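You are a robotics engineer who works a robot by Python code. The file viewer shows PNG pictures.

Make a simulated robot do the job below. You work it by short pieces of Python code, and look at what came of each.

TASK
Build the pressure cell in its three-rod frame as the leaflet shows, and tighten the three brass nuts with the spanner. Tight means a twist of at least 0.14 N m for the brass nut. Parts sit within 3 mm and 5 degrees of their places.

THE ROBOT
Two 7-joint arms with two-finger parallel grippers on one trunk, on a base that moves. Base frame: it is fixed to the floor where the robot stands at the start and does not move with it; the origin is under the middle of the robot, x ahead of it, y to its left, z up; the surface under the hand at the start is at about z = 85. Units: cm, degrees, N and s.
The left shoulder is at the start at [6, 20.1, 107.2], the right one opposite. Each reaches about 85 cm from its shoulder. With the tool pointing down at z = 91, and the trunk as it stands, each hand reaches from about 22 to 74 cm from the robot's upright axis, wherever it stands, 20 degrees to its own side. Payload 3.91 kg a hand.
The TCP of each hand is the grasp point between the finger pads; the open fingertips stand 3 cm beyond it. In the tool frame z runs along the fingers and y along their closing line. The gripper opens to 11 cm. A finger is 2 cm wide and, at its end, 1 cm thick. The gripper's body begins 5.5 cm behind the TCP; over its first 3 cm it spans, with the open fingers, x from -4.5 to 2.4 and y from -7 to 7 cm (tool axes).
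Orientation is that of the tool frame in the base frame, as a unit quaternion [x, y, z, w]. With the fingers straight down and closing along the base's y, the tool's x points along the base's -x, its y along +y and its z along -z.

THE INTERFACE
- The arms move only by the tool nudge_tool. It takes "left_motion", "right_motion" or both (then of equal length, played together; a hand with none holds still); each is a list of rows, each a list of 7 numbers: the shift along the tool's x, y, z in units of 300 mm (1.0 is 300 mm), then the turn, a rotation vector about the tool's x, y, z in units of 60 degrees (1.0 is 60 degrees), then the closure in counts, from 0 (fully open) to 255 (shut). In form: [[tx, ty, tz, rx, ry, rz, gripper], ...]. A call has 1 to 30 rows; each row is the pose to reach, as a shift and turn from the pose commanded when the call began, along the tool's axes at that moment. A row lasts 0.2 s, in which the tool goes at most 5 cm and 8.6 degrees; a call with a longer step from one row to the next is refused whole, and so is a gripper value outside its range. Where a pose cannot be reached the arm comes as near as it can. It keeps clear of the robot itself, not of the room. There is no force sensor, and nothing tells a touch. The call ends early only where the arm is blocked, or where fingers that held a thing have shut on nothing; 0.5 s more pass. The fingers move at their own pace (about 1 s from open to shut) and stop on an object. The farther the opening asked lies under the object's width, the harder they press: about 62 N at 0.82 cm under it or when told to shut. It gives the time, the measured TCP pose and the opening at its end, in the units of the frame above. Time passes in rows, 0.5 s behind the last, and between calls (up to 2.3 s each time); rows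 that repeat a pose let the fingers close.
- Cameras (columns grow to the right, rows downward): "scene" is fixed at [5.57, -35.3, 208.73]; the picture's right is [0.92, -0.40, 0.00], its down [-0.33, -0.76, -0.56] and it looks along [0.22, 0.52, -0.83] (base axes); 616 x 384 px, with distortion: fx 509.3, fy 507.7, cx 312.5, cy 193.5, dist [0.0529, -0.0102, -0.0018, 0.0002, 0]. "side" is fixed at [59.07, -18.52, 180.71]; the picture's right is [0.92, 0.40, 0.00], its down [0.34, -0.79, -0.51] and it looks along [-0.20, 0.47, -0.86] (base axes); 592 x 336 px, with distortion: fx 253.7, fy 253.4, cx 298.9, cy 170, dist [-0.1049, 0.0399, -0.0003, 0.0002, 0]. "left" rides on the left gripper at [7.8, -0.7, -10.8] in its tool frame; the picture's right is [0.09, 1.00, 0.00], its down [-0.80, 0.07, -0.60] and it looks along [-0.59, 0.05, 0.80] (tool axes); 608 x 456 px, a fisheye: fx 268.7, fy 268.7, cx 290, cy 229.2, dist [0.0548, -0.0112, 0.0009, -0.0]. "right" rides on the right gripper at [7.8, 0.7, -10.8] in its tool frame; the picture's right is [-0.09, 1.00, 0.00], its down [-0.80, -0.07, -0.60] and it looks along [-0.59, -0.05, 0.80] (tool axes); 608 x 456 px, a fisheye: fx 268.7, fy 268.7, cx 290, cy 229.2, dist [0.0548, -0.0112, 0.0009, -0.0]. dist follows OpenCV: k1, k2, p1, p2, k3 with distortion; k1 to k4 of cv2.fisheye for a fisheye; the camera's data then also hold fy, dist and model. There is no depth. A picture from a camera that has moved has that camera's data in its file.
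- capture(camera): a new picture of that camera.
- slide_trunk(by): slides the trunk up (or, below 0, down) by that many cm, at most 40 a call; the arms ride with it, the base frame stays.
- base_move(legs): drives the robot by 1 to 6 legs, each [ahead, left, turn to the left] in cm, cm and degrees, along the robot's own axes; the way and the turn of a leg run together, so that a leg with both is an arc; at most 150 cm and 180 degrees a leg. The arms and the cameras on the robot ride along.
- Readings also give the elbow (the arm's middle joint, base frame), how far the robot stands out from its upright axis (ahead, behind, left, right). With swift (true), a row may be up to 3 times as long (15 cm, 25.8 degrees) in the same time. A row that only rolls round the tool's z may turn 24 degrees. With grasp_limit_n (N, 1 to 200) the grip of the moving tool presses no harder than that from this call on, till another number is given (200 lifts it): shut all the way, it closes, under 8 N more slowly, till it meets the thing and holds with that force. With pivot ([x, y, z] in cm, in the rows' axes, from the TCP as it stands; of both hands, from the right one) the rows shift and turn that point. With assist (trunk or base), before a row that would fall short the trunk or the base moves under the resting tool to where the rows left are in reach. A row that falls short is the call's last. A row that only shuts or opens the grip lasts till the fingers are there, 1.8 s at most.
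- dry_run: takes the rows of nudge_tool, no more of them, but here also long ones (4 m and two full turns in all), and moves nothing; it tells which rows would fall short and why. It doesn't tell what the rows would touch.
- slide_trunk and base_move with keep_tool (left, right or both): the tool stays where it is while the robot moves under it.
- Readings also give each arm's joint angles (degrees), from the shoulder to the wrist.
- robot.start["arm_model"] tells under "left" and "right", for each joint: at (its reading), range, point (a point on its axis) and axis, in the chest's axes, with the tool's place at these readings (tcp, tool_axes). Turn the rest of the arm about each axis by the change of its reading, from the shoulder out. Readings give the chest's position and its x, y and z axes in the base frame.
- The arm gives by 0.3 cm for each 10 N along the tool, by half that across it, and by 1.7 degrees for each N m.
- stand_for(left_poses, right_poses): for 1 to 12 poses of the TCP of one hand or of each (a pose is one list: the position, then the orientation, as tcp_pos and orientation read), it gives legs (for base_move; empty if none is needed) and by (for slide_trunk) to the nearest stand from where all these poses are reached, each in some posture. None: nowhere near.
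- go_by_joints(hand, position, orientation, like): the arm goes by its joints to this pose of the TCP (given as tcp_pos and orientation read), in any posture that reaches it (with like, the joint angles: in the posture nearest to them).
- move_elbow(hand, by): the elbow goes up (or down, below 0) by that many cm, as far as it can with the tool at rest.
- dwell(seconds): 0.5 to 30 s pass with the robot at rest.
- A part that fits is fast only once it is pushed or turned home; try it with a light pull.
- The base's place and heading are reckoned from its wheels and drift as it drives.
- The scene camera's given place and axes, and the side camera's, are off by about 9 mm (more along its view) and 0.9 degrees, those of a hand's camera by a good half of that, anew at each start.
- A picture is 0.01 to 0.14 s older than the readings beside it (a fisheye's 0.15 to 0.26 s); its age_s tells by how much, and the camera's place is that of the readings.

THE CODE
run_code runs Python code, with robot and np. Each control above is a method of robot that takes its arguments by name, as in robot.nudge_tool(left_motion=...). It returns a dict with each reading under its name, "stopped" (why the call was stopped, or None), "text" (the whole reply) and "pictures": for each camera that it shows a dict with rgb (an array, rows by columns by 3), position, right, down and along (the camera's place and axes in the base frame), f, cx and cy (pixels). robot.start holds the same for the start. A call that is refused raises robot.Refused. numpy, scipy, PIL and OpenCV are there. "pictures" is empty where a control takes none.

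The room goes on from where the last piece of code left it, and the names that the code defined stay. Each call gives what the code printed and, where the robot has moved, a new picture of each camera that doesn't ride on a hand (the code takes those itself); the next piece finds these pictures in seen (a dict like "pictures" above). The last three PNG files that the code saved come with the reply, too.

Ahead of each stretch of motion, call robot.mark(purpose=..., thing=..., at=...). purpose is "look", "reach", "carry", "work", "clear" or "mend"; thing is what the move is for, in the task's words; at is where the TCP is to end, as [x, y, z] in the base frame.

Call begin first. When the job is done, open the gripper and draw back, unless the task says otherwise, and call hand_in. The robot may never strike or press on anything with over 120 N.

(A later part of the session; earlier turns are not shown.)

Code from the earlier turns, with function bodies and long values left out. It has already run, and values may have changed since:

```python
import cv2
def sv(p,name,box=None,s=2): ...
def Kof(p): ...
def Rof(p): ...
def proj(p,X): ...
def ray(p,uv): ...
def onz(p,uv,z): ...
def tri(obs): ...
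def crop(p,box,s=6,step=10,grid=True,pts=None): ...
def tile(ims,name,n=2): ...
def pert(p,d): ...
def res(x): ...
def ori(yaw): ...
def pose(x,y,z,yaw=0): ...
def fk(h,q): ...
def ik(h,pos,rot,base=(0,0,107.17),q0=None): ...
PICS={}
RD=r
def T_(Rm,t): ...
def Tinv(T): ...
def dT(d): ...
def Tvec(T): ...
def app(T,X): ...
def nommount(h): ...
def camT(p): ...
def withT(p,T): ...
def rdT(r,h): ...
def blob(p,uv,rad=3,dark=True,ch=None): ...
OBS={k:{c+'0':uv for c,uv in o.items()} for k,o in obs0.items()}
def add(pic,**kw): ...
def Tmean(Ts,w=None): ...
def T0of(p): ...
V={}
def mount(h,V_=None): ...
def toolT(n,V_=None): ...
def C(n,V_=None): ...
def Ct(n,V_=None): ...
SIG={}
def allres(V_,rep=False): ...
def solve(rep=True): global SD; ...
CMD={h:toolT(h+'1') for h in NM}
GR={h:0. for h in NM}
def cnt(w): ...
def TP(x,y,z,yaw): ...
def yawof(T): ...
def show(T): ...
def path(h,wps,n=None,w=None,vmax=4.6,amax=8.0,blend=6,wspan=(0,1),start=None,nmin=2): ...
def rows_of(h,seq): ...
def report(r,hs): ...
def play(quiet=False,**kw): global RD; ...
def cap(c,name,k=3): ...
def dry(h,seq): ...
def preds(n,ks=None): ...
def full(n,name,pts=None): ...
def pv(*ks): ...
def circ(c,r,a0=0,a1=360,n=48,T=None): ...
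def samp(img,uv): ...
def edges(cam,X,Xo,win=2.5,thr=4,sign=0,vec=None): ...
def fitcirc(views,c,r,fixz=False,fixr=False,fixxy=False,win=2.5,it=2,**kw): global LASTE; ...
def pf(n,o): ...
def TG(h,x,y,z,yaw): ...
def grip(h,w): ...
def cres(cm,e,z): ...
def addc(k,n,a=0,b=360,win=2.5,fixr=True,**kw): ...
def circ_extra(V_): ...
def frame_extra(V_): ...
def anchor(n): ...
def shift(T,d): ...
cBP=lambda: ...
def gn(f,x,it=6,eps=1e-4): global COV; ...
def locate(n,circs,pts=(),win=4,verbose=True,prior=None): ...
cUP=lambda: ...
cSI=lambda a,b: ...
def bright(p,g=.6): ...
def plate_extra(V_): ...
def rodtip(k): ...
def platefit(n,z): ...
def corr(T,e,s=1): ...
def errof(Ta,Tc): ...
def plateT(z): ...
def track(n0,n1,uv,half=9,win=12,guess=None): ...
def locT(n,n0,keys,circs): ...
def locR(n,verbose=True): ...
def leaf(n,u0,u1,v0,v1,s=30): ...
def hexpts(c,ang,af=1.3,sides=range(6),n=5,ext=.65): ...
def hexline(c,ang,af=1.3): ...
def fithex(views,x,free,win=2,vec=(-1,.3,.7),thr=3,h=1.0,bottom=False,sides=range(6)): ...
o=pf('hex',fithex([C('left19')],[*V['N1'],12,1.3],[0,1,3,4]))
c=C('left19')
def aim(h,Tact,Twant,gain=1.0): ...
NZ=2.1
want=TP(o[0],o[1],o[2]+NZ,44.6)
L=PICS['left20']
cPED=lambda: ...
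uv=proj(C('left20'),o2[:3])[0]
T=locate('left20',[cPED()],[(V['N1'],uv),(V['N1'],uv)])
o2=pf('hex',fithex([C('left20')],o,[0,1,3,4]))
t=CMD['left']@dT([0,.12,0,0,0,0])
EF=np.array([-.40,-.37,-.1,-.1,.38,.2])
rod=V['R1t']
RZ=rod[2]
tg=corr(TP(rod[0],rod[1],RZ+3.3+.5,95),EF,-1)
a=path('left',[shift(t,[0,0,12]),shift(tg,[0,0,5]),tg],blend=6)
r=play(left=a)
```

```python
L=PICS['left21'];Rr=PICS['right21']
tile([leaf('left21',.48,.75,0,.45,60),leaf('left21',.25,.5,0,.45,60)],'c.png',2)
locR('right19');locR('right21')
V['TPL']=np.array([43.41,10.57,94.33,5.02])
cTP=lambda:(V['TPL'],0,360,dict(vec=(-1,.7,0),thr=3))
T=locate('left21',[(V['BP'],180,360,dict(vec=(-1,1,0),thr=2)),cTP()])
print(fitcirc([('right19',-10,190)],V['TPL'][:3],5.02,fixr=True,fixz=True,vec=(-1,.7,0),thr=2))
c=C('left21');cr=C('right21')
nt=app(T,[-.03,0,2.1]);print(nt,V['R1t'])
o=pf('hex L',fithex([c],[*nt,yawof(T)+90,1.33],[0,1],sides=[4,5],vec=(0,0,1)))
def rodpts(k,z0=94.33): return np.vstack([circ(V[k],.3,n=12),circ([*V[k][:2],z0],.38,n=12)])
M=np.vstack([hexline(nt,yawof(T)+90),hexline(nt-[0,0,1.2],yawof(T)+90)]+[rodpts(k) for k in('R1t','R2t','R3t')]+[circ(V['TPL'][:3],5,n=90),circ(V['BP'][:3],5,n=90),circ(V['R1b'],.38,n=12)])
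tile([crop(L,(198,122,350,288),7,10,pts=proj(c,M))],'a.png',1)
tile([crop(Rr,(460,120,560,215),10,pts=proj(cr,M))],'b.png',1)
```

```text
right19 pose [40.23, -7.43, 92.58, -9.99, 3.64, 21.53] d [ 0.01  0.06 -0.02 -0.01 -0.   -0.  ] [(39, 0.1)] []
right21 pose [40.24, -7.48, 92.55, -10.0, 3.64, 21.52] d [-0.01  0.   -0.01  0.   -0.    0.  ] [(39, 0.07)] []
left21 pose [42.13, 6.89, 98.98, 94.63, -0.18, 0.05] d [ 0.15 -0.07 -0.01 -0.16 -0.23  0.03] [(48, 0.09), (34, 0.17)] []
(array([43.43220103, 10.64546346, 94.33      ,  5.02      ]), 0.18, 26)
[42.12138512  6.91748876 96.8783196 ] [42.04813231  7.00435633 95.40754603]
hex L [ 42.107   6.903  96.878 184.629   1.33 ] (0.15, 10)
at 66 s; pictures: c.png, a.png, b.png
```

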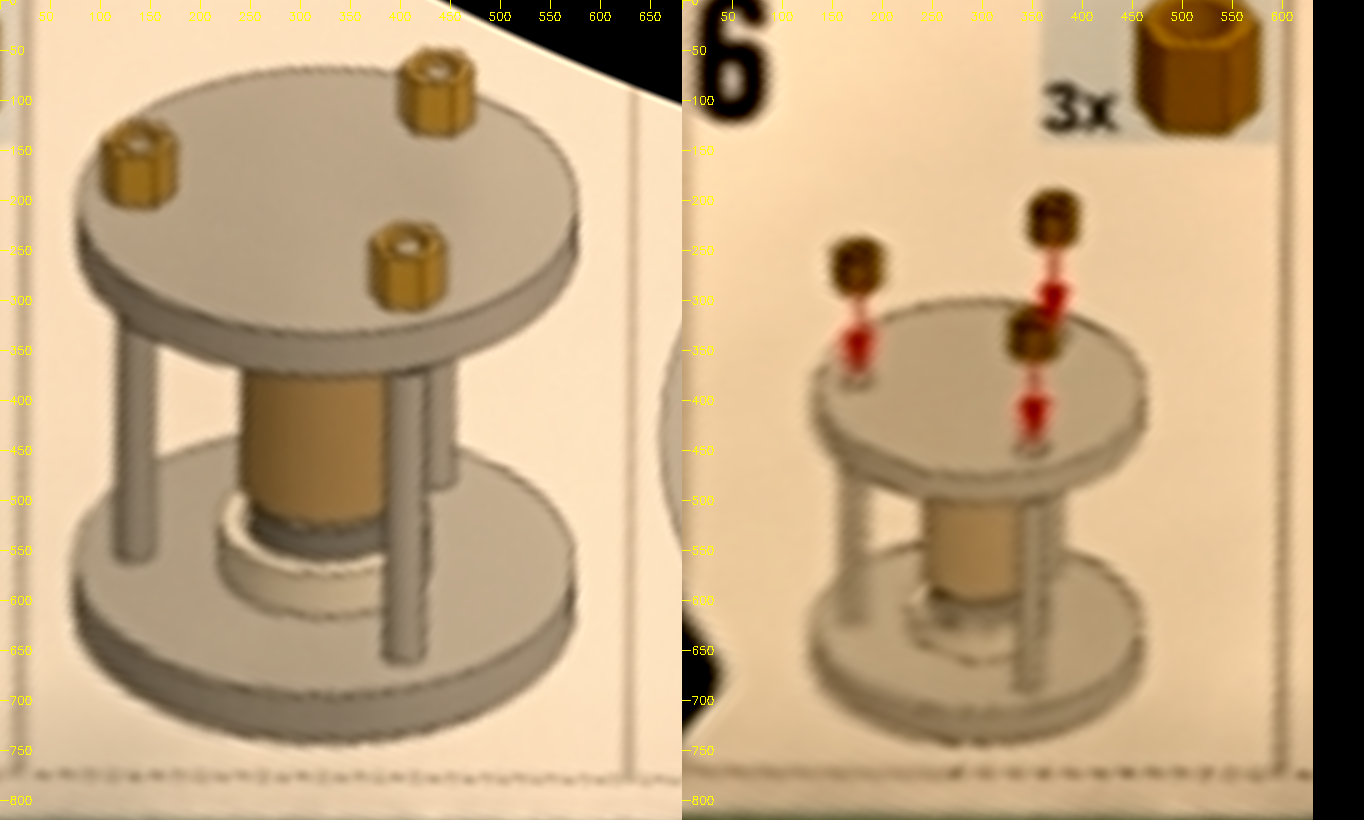

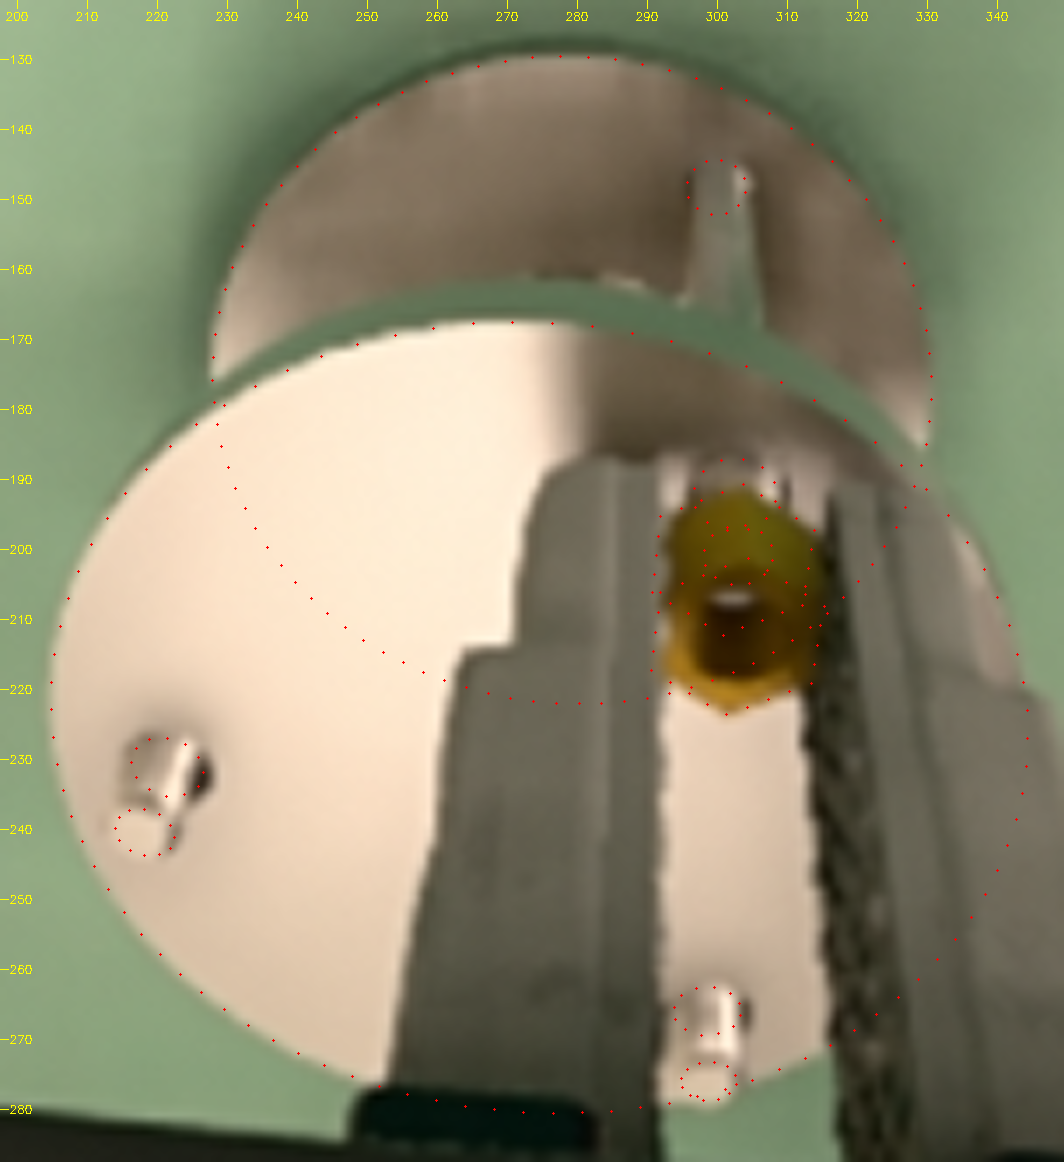

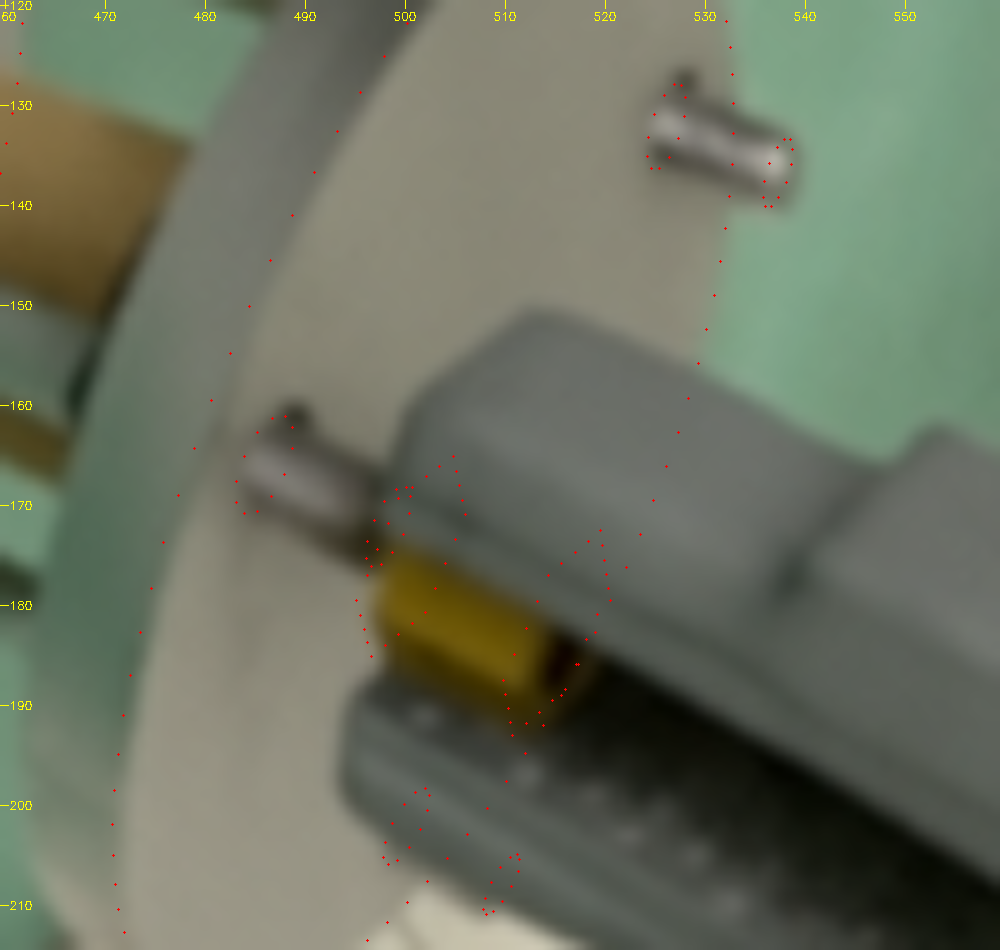

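```python
T=CMD['left']
tg=shift(T,[-.07,.1,-.2])
r=play(left=path('left',[tg,shift(tg,[0,0,-.45])],vmax=.2,blend=.05))
def both(k,box=(460,120,560,215)):
    cap('left','left%d'%k);cap('right','right%d'%k);locR('right%d'%k,False)
    return PICS['left%d'%k],PICS['right%d'%k]
def locF(n,verbose=True):
    y=yawof(T0of(PICS[n]));cpos=C(n)['position'];a=np.degrees(np.arctan2(cpos[1]-V['BP'][1],cpos[0]-V['BP'][0]))
    return locate(n,[(V['BP'],a-85,a+85,dict(vec=(-1,1,0),thr=2)),cTP()],verbose=verbose,win=5)
L,Rr=both(22);T=locF('left22');print(app(T,[-.03,0,3.3]))
tile([crop(L,(255,150,355,245),8,10),crop(Rr,(460,120,560,215),8)],'a.png',2)
print(track('right21','right22',(515,156)) - np.array([515,156]), track('left21','left22',(302,214),6)-np.array([302,214]))
```

```text
left cmd [42.38, 7.47, 98.66, 95.1, -0.38, -0.2] rd [41.94, 7.17, 98.43, 94.62, 0.01, -0.16] d [-0.44 -0.3  -0.23] w 1.25 q [-54.4, 71.4, 3.6, 49.0, -14.7, 76.6, 156.5]
t 67.4 stopped None chest [2.91, 34.81, 107.03]
left22 pose [42.07, 7.04, 98.62, 94.66, -0.16, 0.06] d [ 0.18 -0.12 -0.22 -0.19 -0.29  0.05] [(48, 0.08), (32, 0.17)] []
[42.05481791  7.07151394 95.31619318]
[-3.75 -3.75] [0. 0.]
at 67 s; pictures: scene, side, a.png
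```

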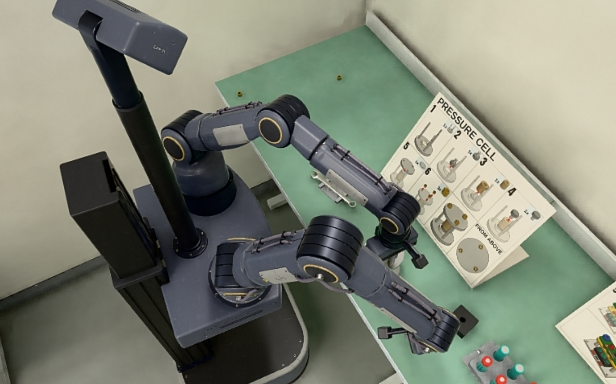

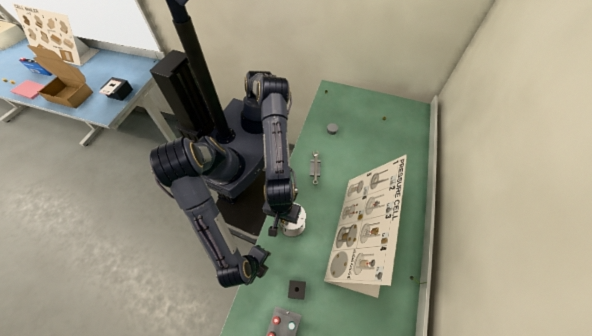

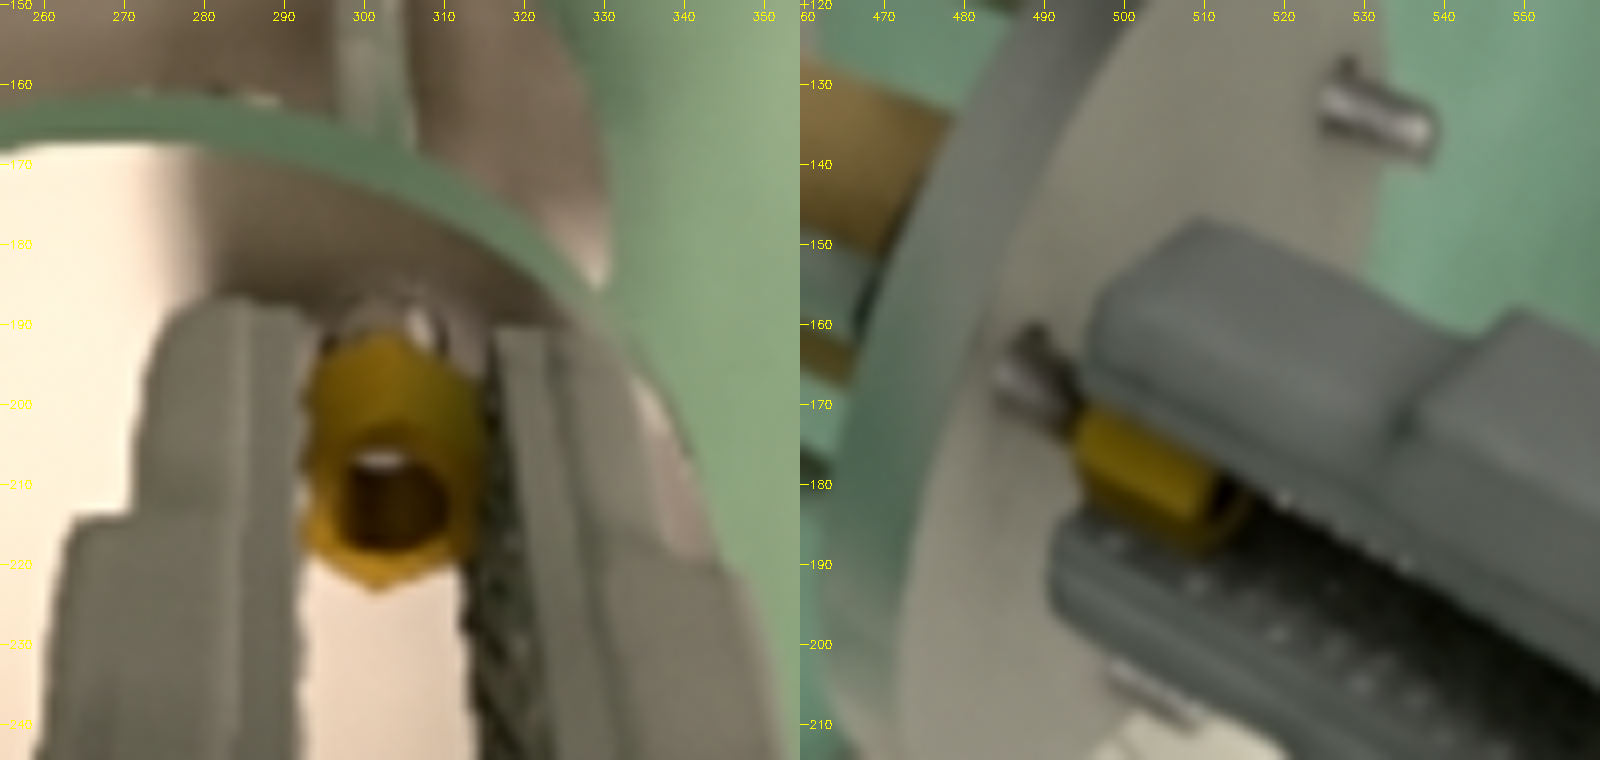

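```python
def roll(h,deg,g=None,rate=22,start=None,dz=0):
    T=CMD[h] if start is None else start;g=GR[h] if g is None else g
    n=2
    while True:
        k=np.arange(n)+.5;v=np.minimum(1,np.minimum(k,n-k)/1.3);s=np.cumsum(v)/v.sum()
        if abs(deg)*v.max()/v.sum()<=rate:break
        n+=1
    return [(T@dT([0,0,dz*u,0,0,deg*u]),g) for u in s]
def rows_of(h,seq):
    out=[];prev=np.zeros(3)
    for T,g in seq:
        v=Tvec(Tinv(CMD[h])@T);w=v[3:];a=np.linalg.norm(w)
        if a>1e-6:
            cands=[w,w*(1-360/a),w*(1+360/a)];w=min(cands,key=lambda c:np.linalg.norm(c-prev))
        prev=w
        out.append([round(float(a),7) for a in np.r_[v[:3]/30,w/60]]+[int(round(g))])
    return out
a=roll('left',312,rate=18);print(np.round(rows_of('left',a)[-3:],3));dry('left',a)
robot.mark(purpose='work',thing='first brass nut',at=[rod[0],rod[1],97.7])
r=play(left=a)
L,Rr=both(23);T=locF('left23');print(app(T,[-.03,0,3.3]))
full('left23','l.png')
tile([crop(L,(255,150,355,245),8,10),crop(Rr,(460,120,560,215),8)],'a.png',2)
```

```text
[[  0.      0.      0.      0.      0.      4.795 255.   ]
 [  0.      0.      0.      0.      0.      5.087 255.   ]
 [  0.      0.      0.      0.      0.      5.2   255.   ]]
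every row is in reach
left cmd [42.38, 7.47, 98.66, 143.1, -0.38, -0.2] rd [41.82, 7.06, 98.35, 142.55, 0.0, -0.0] d [-0.56 -0.41 -0.31] w 1.25 q [-38.4, 79.3, 49.0, 49.2, -57.6, 87.8, -140.0]
t 71.7 stopped None chest [2.89, 34.8, 107.06]
left23 pose [42.08, 7.02, 98.4, 142.53, -0.33, 0.1] d [ 0.24 -0.05 -0.1   0.02 -0.31  0.07] [(46, 0.15), (37, 0.09)] []
[42.03662252  7.04218237 95.1032243 ]
at 72 s; pictures: scene, side, l.png, a.png
```

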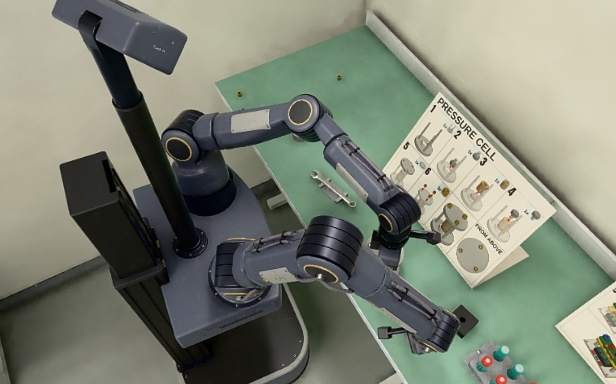

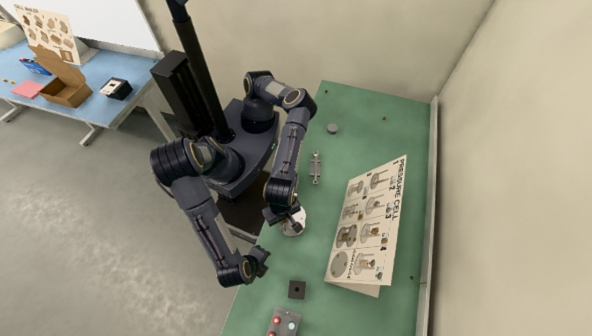

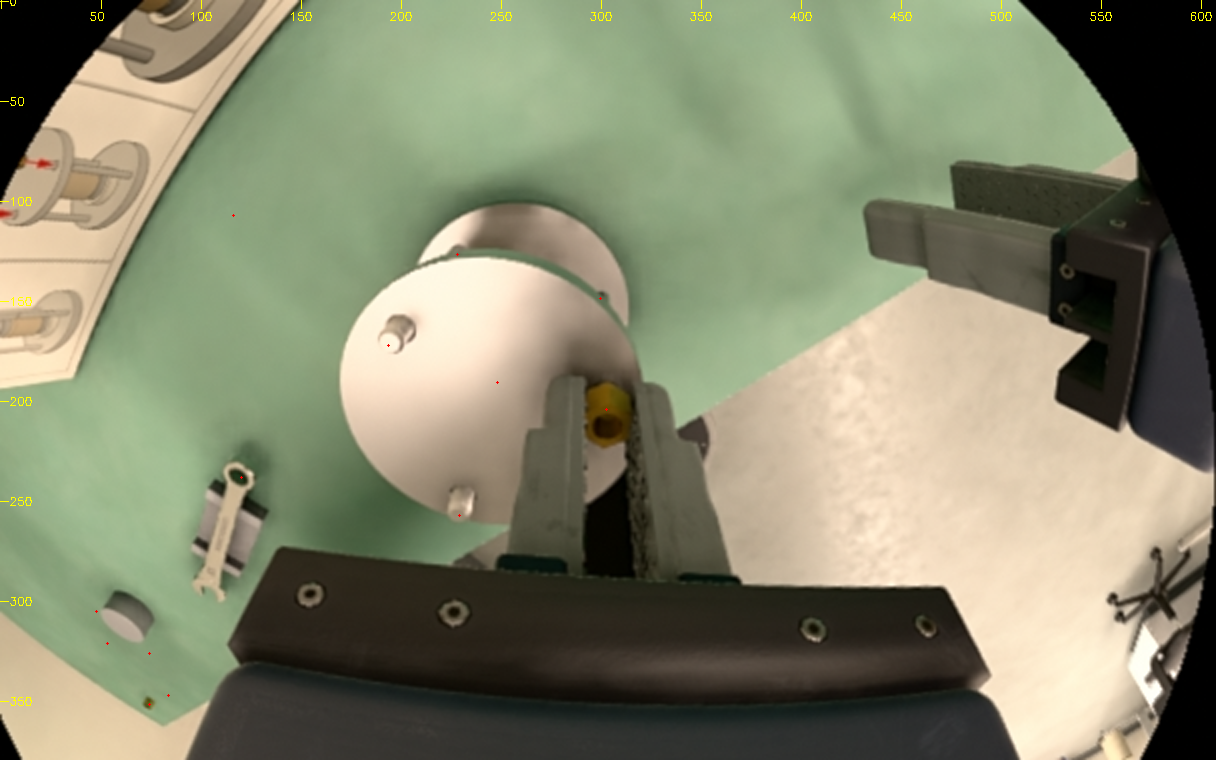

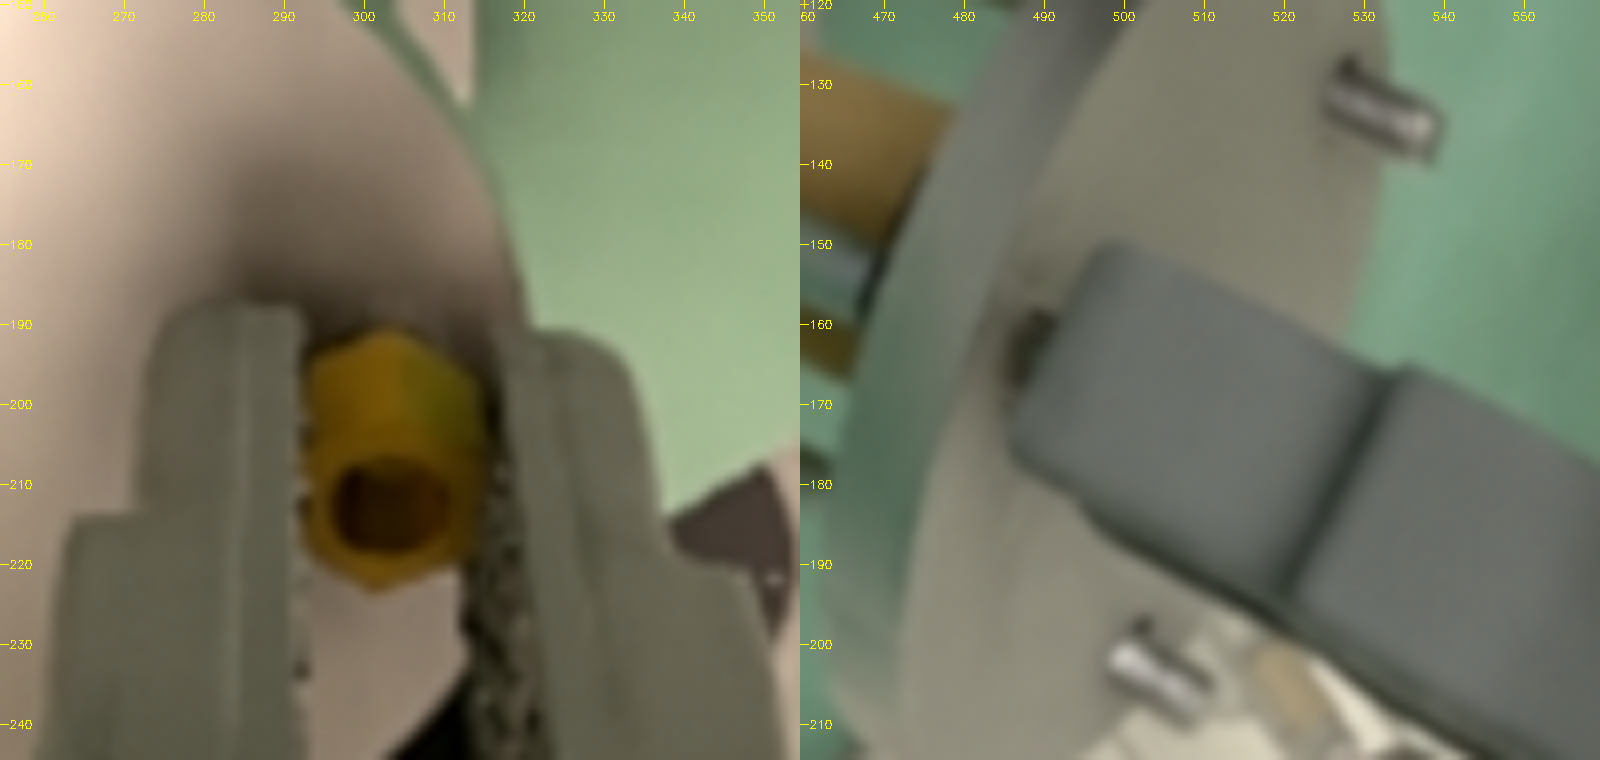

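```python
def shiftof(n0,n1,box):
    x0,y0,x1,y1=box
    def g(n):
        a=np.asarray(PICS[n]['rgb'],np.float32).mean(2);return a
    a=g(n0)[y0:y1,x0:x1];W=np.array([[1,0,x0],[0,1,y0]],np.float32)
    cc,W=cv2.findTransformECC(a,g(n1),W,cv2.MOTION_TRANSLATION,(3,50,1e-5),None,1)
    return (W[:,2]-[x0,y0]).round(2),round(cc,3)
BOX={'leaf5':(510,200,550,245),'leaf6':(465,210,520,275),'rest':(518,60,560,100),'baseL':(385,100,410,185),'baseT':(420,78,465,100),'R2':(522,124,545,144),'R1b':(400,122,422,142),'R3b':(428,158,452,178),'R2b':(445,98,470,116)}
def moved(n0,n1): print(n0,n1,{k:shiftof(n0,n1,b)[0].tolist() for k,b in BOX.items()})
moved('right22','right23');moved('right21','right22');moved('right18','right21');moved('right18','right19')
print(RD['left_elbow'],RD['right_elbow'])
```

```text
right22 right23 {'leaf5': [-0.73, -0.53], 'leaf6': [-0.05, -0.07], 'rest': [-0.03, -0.21], 'baseL': [0.14, -0.57], 'baseT': [-0.33, -0.73], 'R2': [0.28, -0.53], 'R1b': [0.35, -1.41], 'R3b': [-0.43, -0.5], 'R2b': [0.07, -0.7]}
right21 right22 {'leaf5': [-1.21, -2.98], 'leaf6': [-0.07, -0.31], 'rest': [-0.03, 0.01], 'baseL': [-0.03, 0.01], 'baseT': [-0.03, 0.05], 'R2': [-0.11, 0.02], 'R1b': [-0.02, -0.02], 'R3b': [-0.06, -0.01], 'R2b': [-0.1, 0.08]}
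Traceback (most recent call last):
  File "code50", line 11, in <module>
    moved('right22','right23');moved('right21','right22');moved('right18','right21');moved('right18','right19')
                                                          ~~~~~^^^^^^^^^^^^^^^^^^^^^
  File "code50", line 10, in moved
    def moved(n0,n1): print(n0,n1,{k:shiftof(n0,n1,b)[0].tolist() for k,b in BOX.items()})
                                     ~~~~~~~^^^^^^^^^
  File "code50", line 7, in shiftof
    cc,W=cv2.findTransformECC(a,g(n1),W,cv2.MOTION_TRANSLATION,(3,50,1e-5),None,1)
         ~~~~~~~~~~~~~~~~~~~~^^^^^^^^^^^^^^^^^^^^^^^^^^^^^^^^^^^^^^^^^^^^^^^^^^^^^
cv2.error: OpenCV(4.12.0) /io/opencv/modules/video/src/ecc.cpp:589: error: (-7:Iterations do not converge) The algorithm stopped before its convergence. The correlation is going to be minimized. Images may be uncorrelated or non-overlapped in function 'findTransformECC'
at 72 s; pictures: none, as the robot has not moved
```

```python
def ana(n0,n1,box,s=6):
    a=np.asarray(PICS[n0]['rgb']).mean(2);b=np.asarray(PICS[n1]['rgb']).mean(2)
    return crop(np.repeat(np.clip(128+3*(b-a*b.mean()/a.mean()),0,255)[...,None],3,2),box,s)
tile([ana('right22','right23',(370,50,600,290),5)],'a.png',1)
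```

```text
at 72 s; pictures: a.png
```

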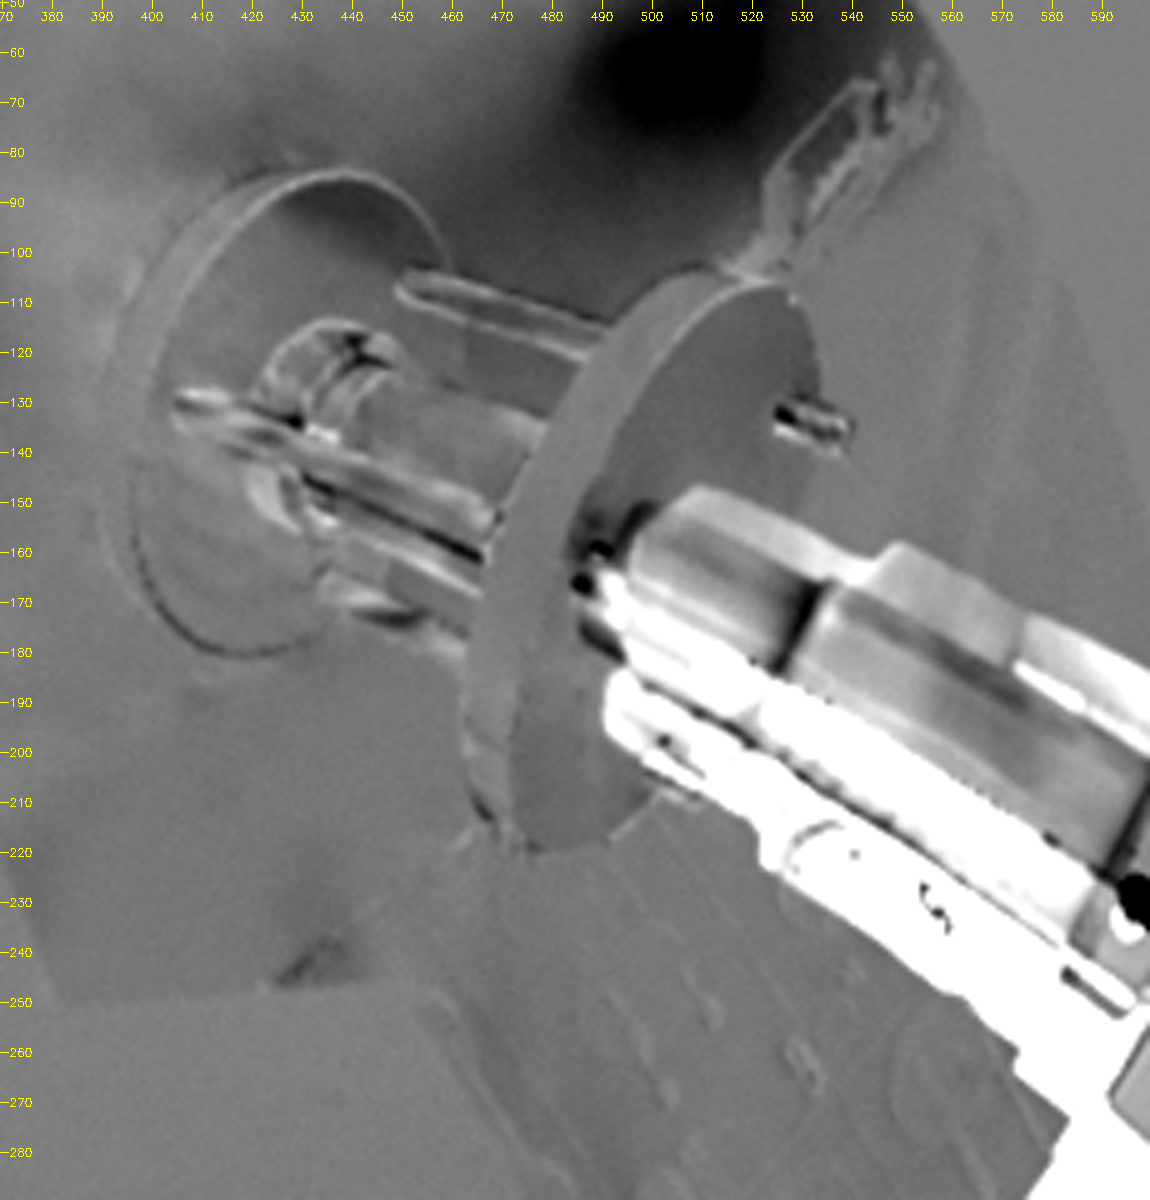

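```python
go=cnt(2.4)
r=play(left=[(CMD['left'],go)]+roll('left',-300,go,rate=23.5))
L,Rr=both(24);T=locF('left24')
tile([crop(L,(255,150,355,245),8,10),crop(Rr,(470,140,530,200),13)],'a.png',2)
```

```text
left cmd [42.38, 7.47, 98.66, 83.1, -0.38, -0.2] rd [41.96, 7.16, 98.58, 83.19, -0.09, -0.08] d [-0.42 -0.31 -0.08] w 2.46 q [-53.6, 71.6, 5.9, 49.0, -16.9, 77.0, 146.0]
t 76.0 stopped None chest [2.91, 34.82, 107.03]
left24 pose [42.18, 7.04, 98.46, 83.18, -0.01, 0.16] d [ 0.06 -0.24  0.01  0.01 -0.28  0.06] [(48, 0.08), (33, 0.11)] []
at 76 s; pictures: scene, side, a.png
```

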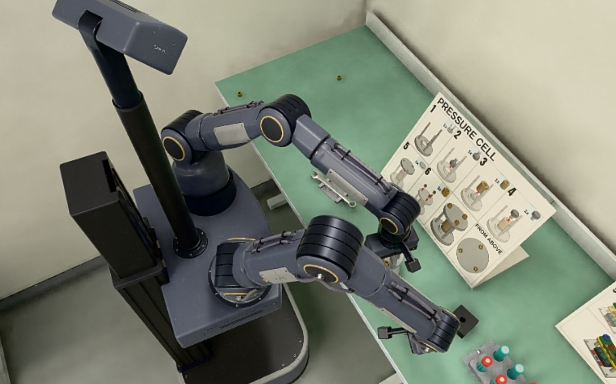

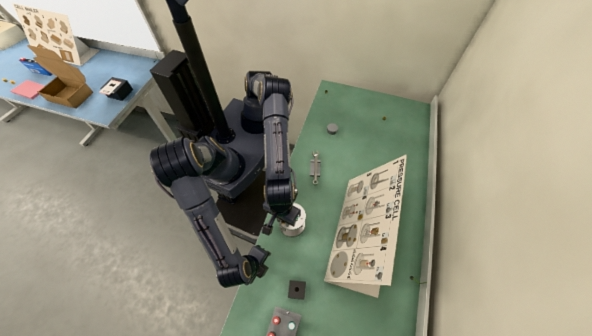

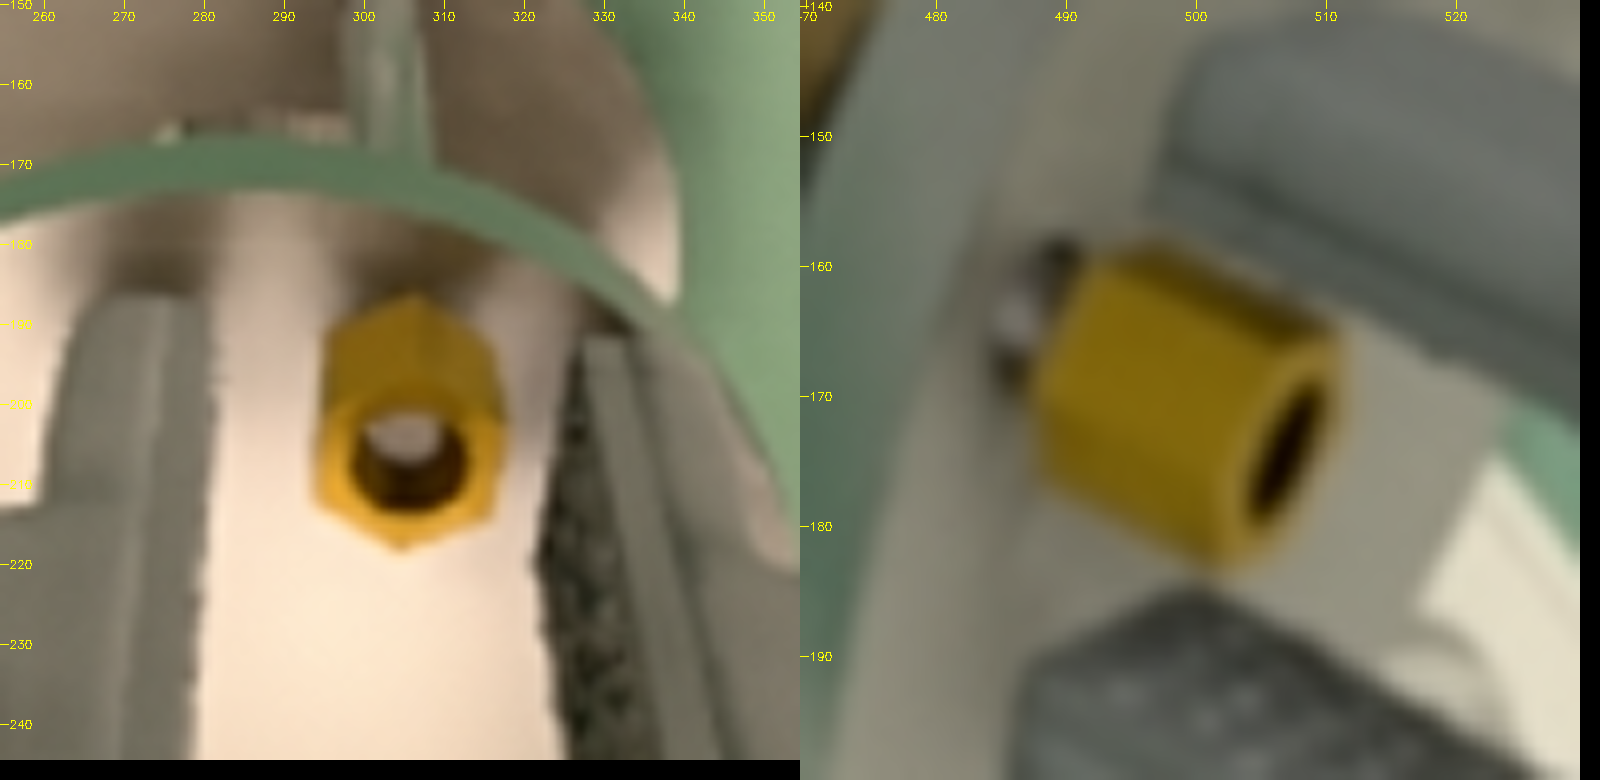

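```python
c=C('left24');cr=C('right24')
X,e=tri([(c,(305.6,207.3)),(cr,(506.8,174))]);print(X,e)
o=pf('hex',fithex([c],[*X,yawof(T)+90,1.33],[0,1,3],sides=[3,4,5,0],vec=(-.5,0,1)))
print('tool',app(Tinv(T),o[:3]),'rel ang',o[3]-yawof(T)-90)
tp=pf('tip',fitcirc([('left24',30,140)],[*o[:2],95.41],.3,fixxy=True,fixr=True,sign=-1))
M=np.vstack([hexline(o[:3],o[3]),hexline(o[:3]-[0,0,1.2],o[3]),circ(tp[:3],.3,n=12),circ([*o[:2],94.33],.38,n=12)])
tile([crop(L,(280,175,330,225),15,10,pts=proj(c,M)),crop(Rr,(470,145,520,195),15,pts=proj(cr,M))],'a.png',2)
```

```text
[41.97  6.94 96.07] [[0.7, 0.7], [-0.6, 0.5]]
hex [ 42.009   6.906  96.07  173.953   1.33 ] (0.13, 20)
tool [0.15765561 0.14942025 2.38501229] rel ang 0.7684018475024317
tip [42.009  6.906 95.551  0.3  ] (0.15, 48)
at 76 s; pictures: a.png
```

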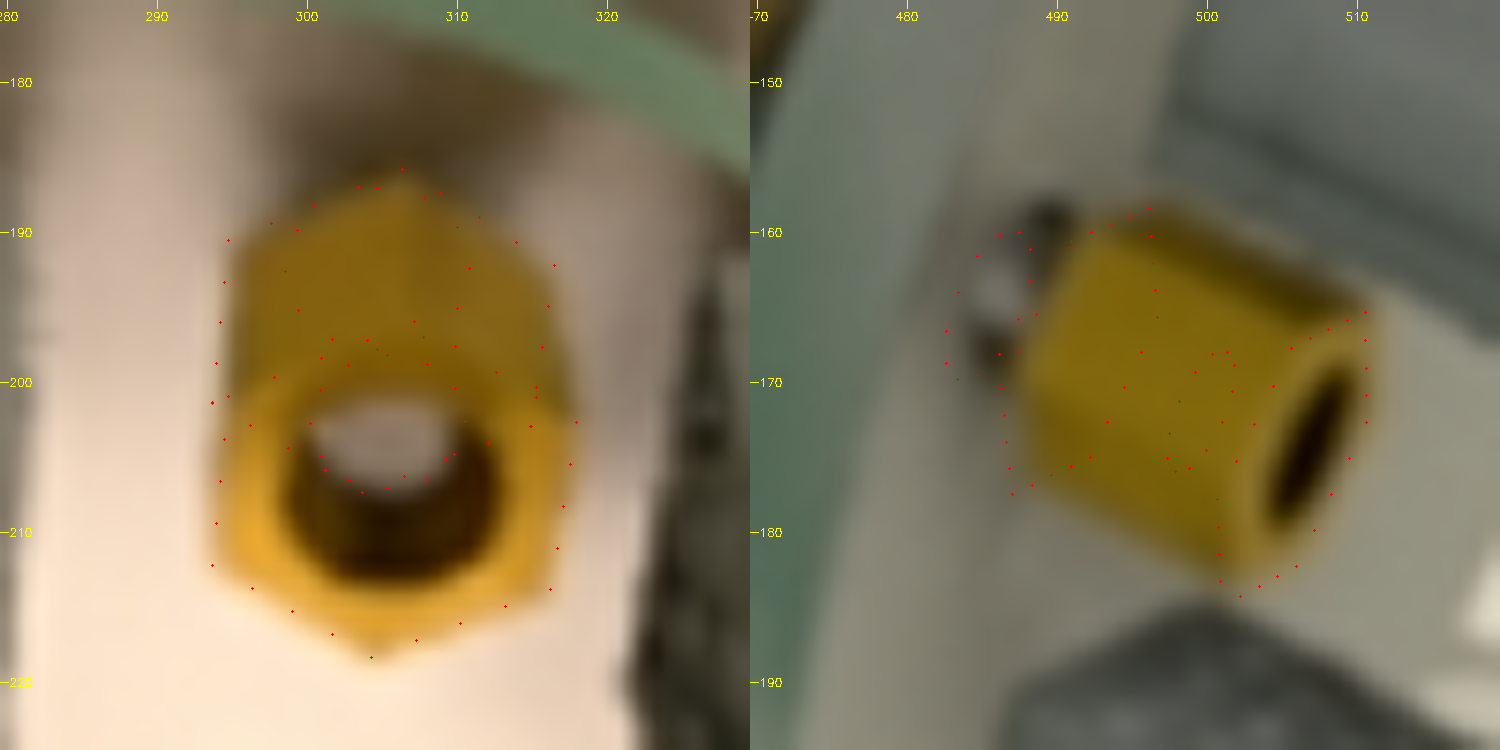

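```python
def stroke(d,deg=300,push=.2,lim=10,back=True,h='left'):
    t=CMD[h]@dT(d);t2=t@dT([0,0,push,0,0,0])
    a=[(t,GR[h]),(t,255),(t2,255)]+roll(h,deg,255,rate=23.5,start=t2)
    r=play(**{h:a},grasp_limit_n=lim)
    if back: r=play(**{h:[(CMD[h],go)]+roll(h,-300 if back is True else -back,go,rate=23.5)})
    return r
def nutmeas(k,guess,box=None,name='a.png'):
    n='left%d'%k;L=PICS[n];Rr=PICS['right%d'%k];T=locF(n,False);c=C(n);cr=C('right%d'%k)
    x=np.array([*guess,yawof(T)+90,1.33])
    x=fithex([c],x,[0,1,3],sides=[3,4,5,0],vec=(-.5,0,1),win=4)[0]
    ur=blob(Rr,proj(cr,x[:3])[0],4.5);X,e=tri([(c,proj(c,x[:3])[0]),(cr,ur)]);x[:3]=onz(c,proj(c,x[:3]),X[2])
    x,_,_=fithex([c],x,[0,1,3],sides=[3,4,5,0],vec=(-.5,0,1))
    y=yawof(T);tp=fitcirc([(n,y-55,y+55)],[*x[:2],95.5],.3,fixxy=True,fixr=True,sign=-1)[0]
    print('pose',show(T),'nut',x.round(2),'stereo',X,e,'tool',app(Tinv(T),x[:3]).round(2),'rel ang',round(x[3]-y-90,1),'tip depth',round(x[2]-tp[2],2),'ur',ur)
    M=np.vstack([hexline(x[:3],x[3]),hexline(x[:3]-[0,0,1.2],x[3]),circ(tp[:3],.3,n=12)])
    u=np.array(ur).astype(int)
    tile([crop(L,(277,178,327,228),15,10,pts=proj(c,M)),crop(Rr,(u[0]-35,u[1]-28,u[0]+15,u[1]+22),15,pts=proj(cr,M))],name,2)
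    return x,T
stroke([.13,.13,.22,0,0,0])
both(25);x,T=nutmeas(25,[42.0,6.92,95.95])
```

```text
left cmd [42.23, 7.36, 98.24, 143.1, -0.38, -0.2] rd [41.67, 7.02, 98.18, 142.44, 0.32, -0.47] d [-0.56 -0.34 -0.06] w 1.28 q [-38.3, 79.3, 48.6, 49.9, -57.7, 86.8, -139.6]
t 80.9 stopped None chest [2.98, 34.81, 107.26]
left cmd [42.23, 7.36, 98.24, 83.1, -0.38, -0.2] rd [41.66, 7.01, 97.91, 82.94, -0.07, 0.25] d [-0.57 -0.35 -0.33] w 2.36 q [-53.2, 72.1, 7.1, 49.1, -18.2, 76.8, 146.5]
t 84.7 stopped None chest [2.93, 34.84, 107.14]
pose [41.95, 6.83, 97.95, 82.85, -0.16, 0.52] nut [ 42.02   6.9   95.99 173.45   1.33] stereo [42.    6.94 95.99] [[0.4, 0.4], [-0.4, 0.3]] tool [-0.06 -0.07  1.97] rel ang 0.6 tip depth 0.44 ur (505.66, 174.02)
at 85 s; pictures: scene, side, a.png
```

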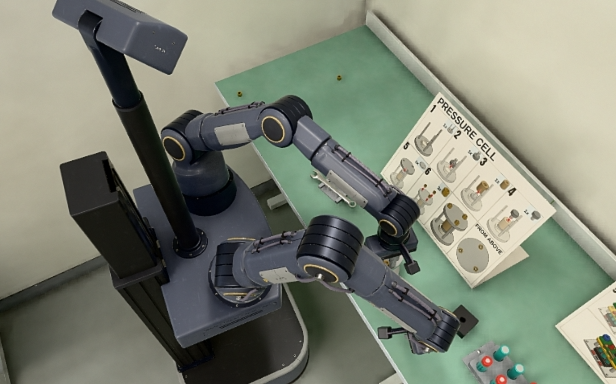

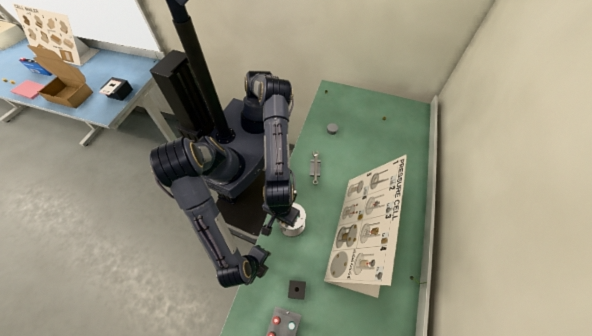

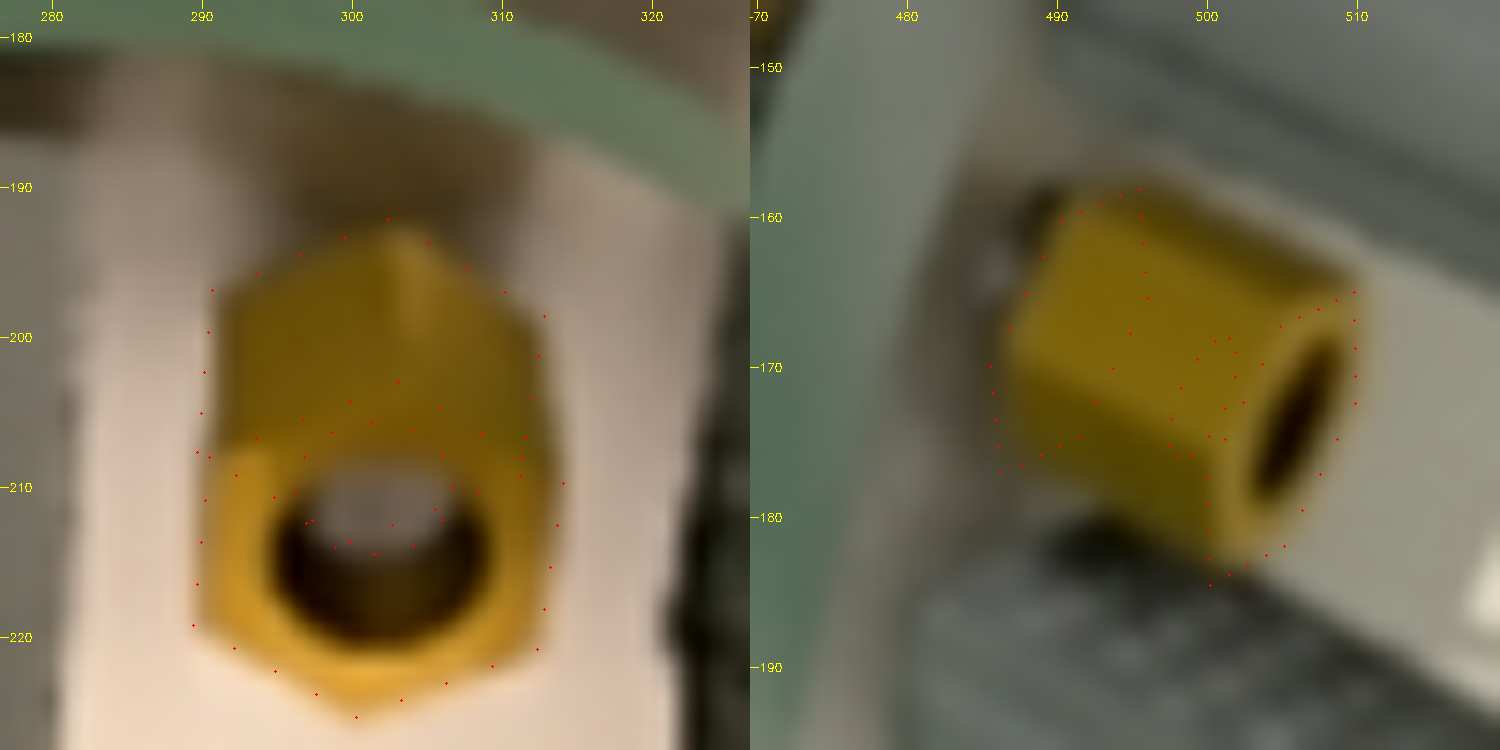

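```python
def stroke(d=None,deg=300,push=.104,lim=10,back=300,h='left',quiet=True):
    t=CMD[h]@dT(np.zeros(6) if d is None else d);t2=t@dT([0,0,push,0,0,0])
    a=[(t2,255)]+roll(h,deg,255,rate=23.5,start=t2)
    r=play(**{h:a},grasp_limit_n=lim,quiet=quiet);w=r[h+'_width'];print('held width',w,'q',r[h+'_joint angles'])
    if back: r=play(**{h:[(CMD[h],go)]+roll(h,-back,go,rate=23.5)},quiet=quiet)
    return w
stroke([-.03,-.03,-.1,0,0,0])
both(26);x,T=nutmeas(26,x[:3]-[0,0,.1],name='b.png')
stroke()
both(27);x,T=nutmeas(27,x[:3]-[0,0,.1])
```

```text
held width 1.25 q [-37.6, 79.9, 50.3, 50.2, -59.1, 87.2, -139.2]
pose [42.16, 6.89, 98.08, 82.84, -0.04, 0.53] nut [ 42.14   6.88  95.82 175.53   1.33] stereo [42.07  6.97 95.82] [[1.3, 1.3], [-1.1, 1.0]] tool [0.03 0.01 2.26] rel ang 2.7 tip depth 0.31 ur (504.46, 173.14)
held width 1.27 q [-37.9, 80.1, 50.2, 49.8, -59.0, 87.8, -139.2]
pose [42.13, 6.97, 98.02, 83.04, -0.04, 0.48] nut [ 42.04   6.89  95.77 175.03   1.33] stereo [41.98  6.96 95.77] [[1.0, 1.0], [-0.9, 0.7]] tool [0.12 0.08 2.25] rel ang 2.0 tip depth 0.2 ur (503.94, 171.2)
at 100 s; pictures: scene, side, b.png, a.png
```

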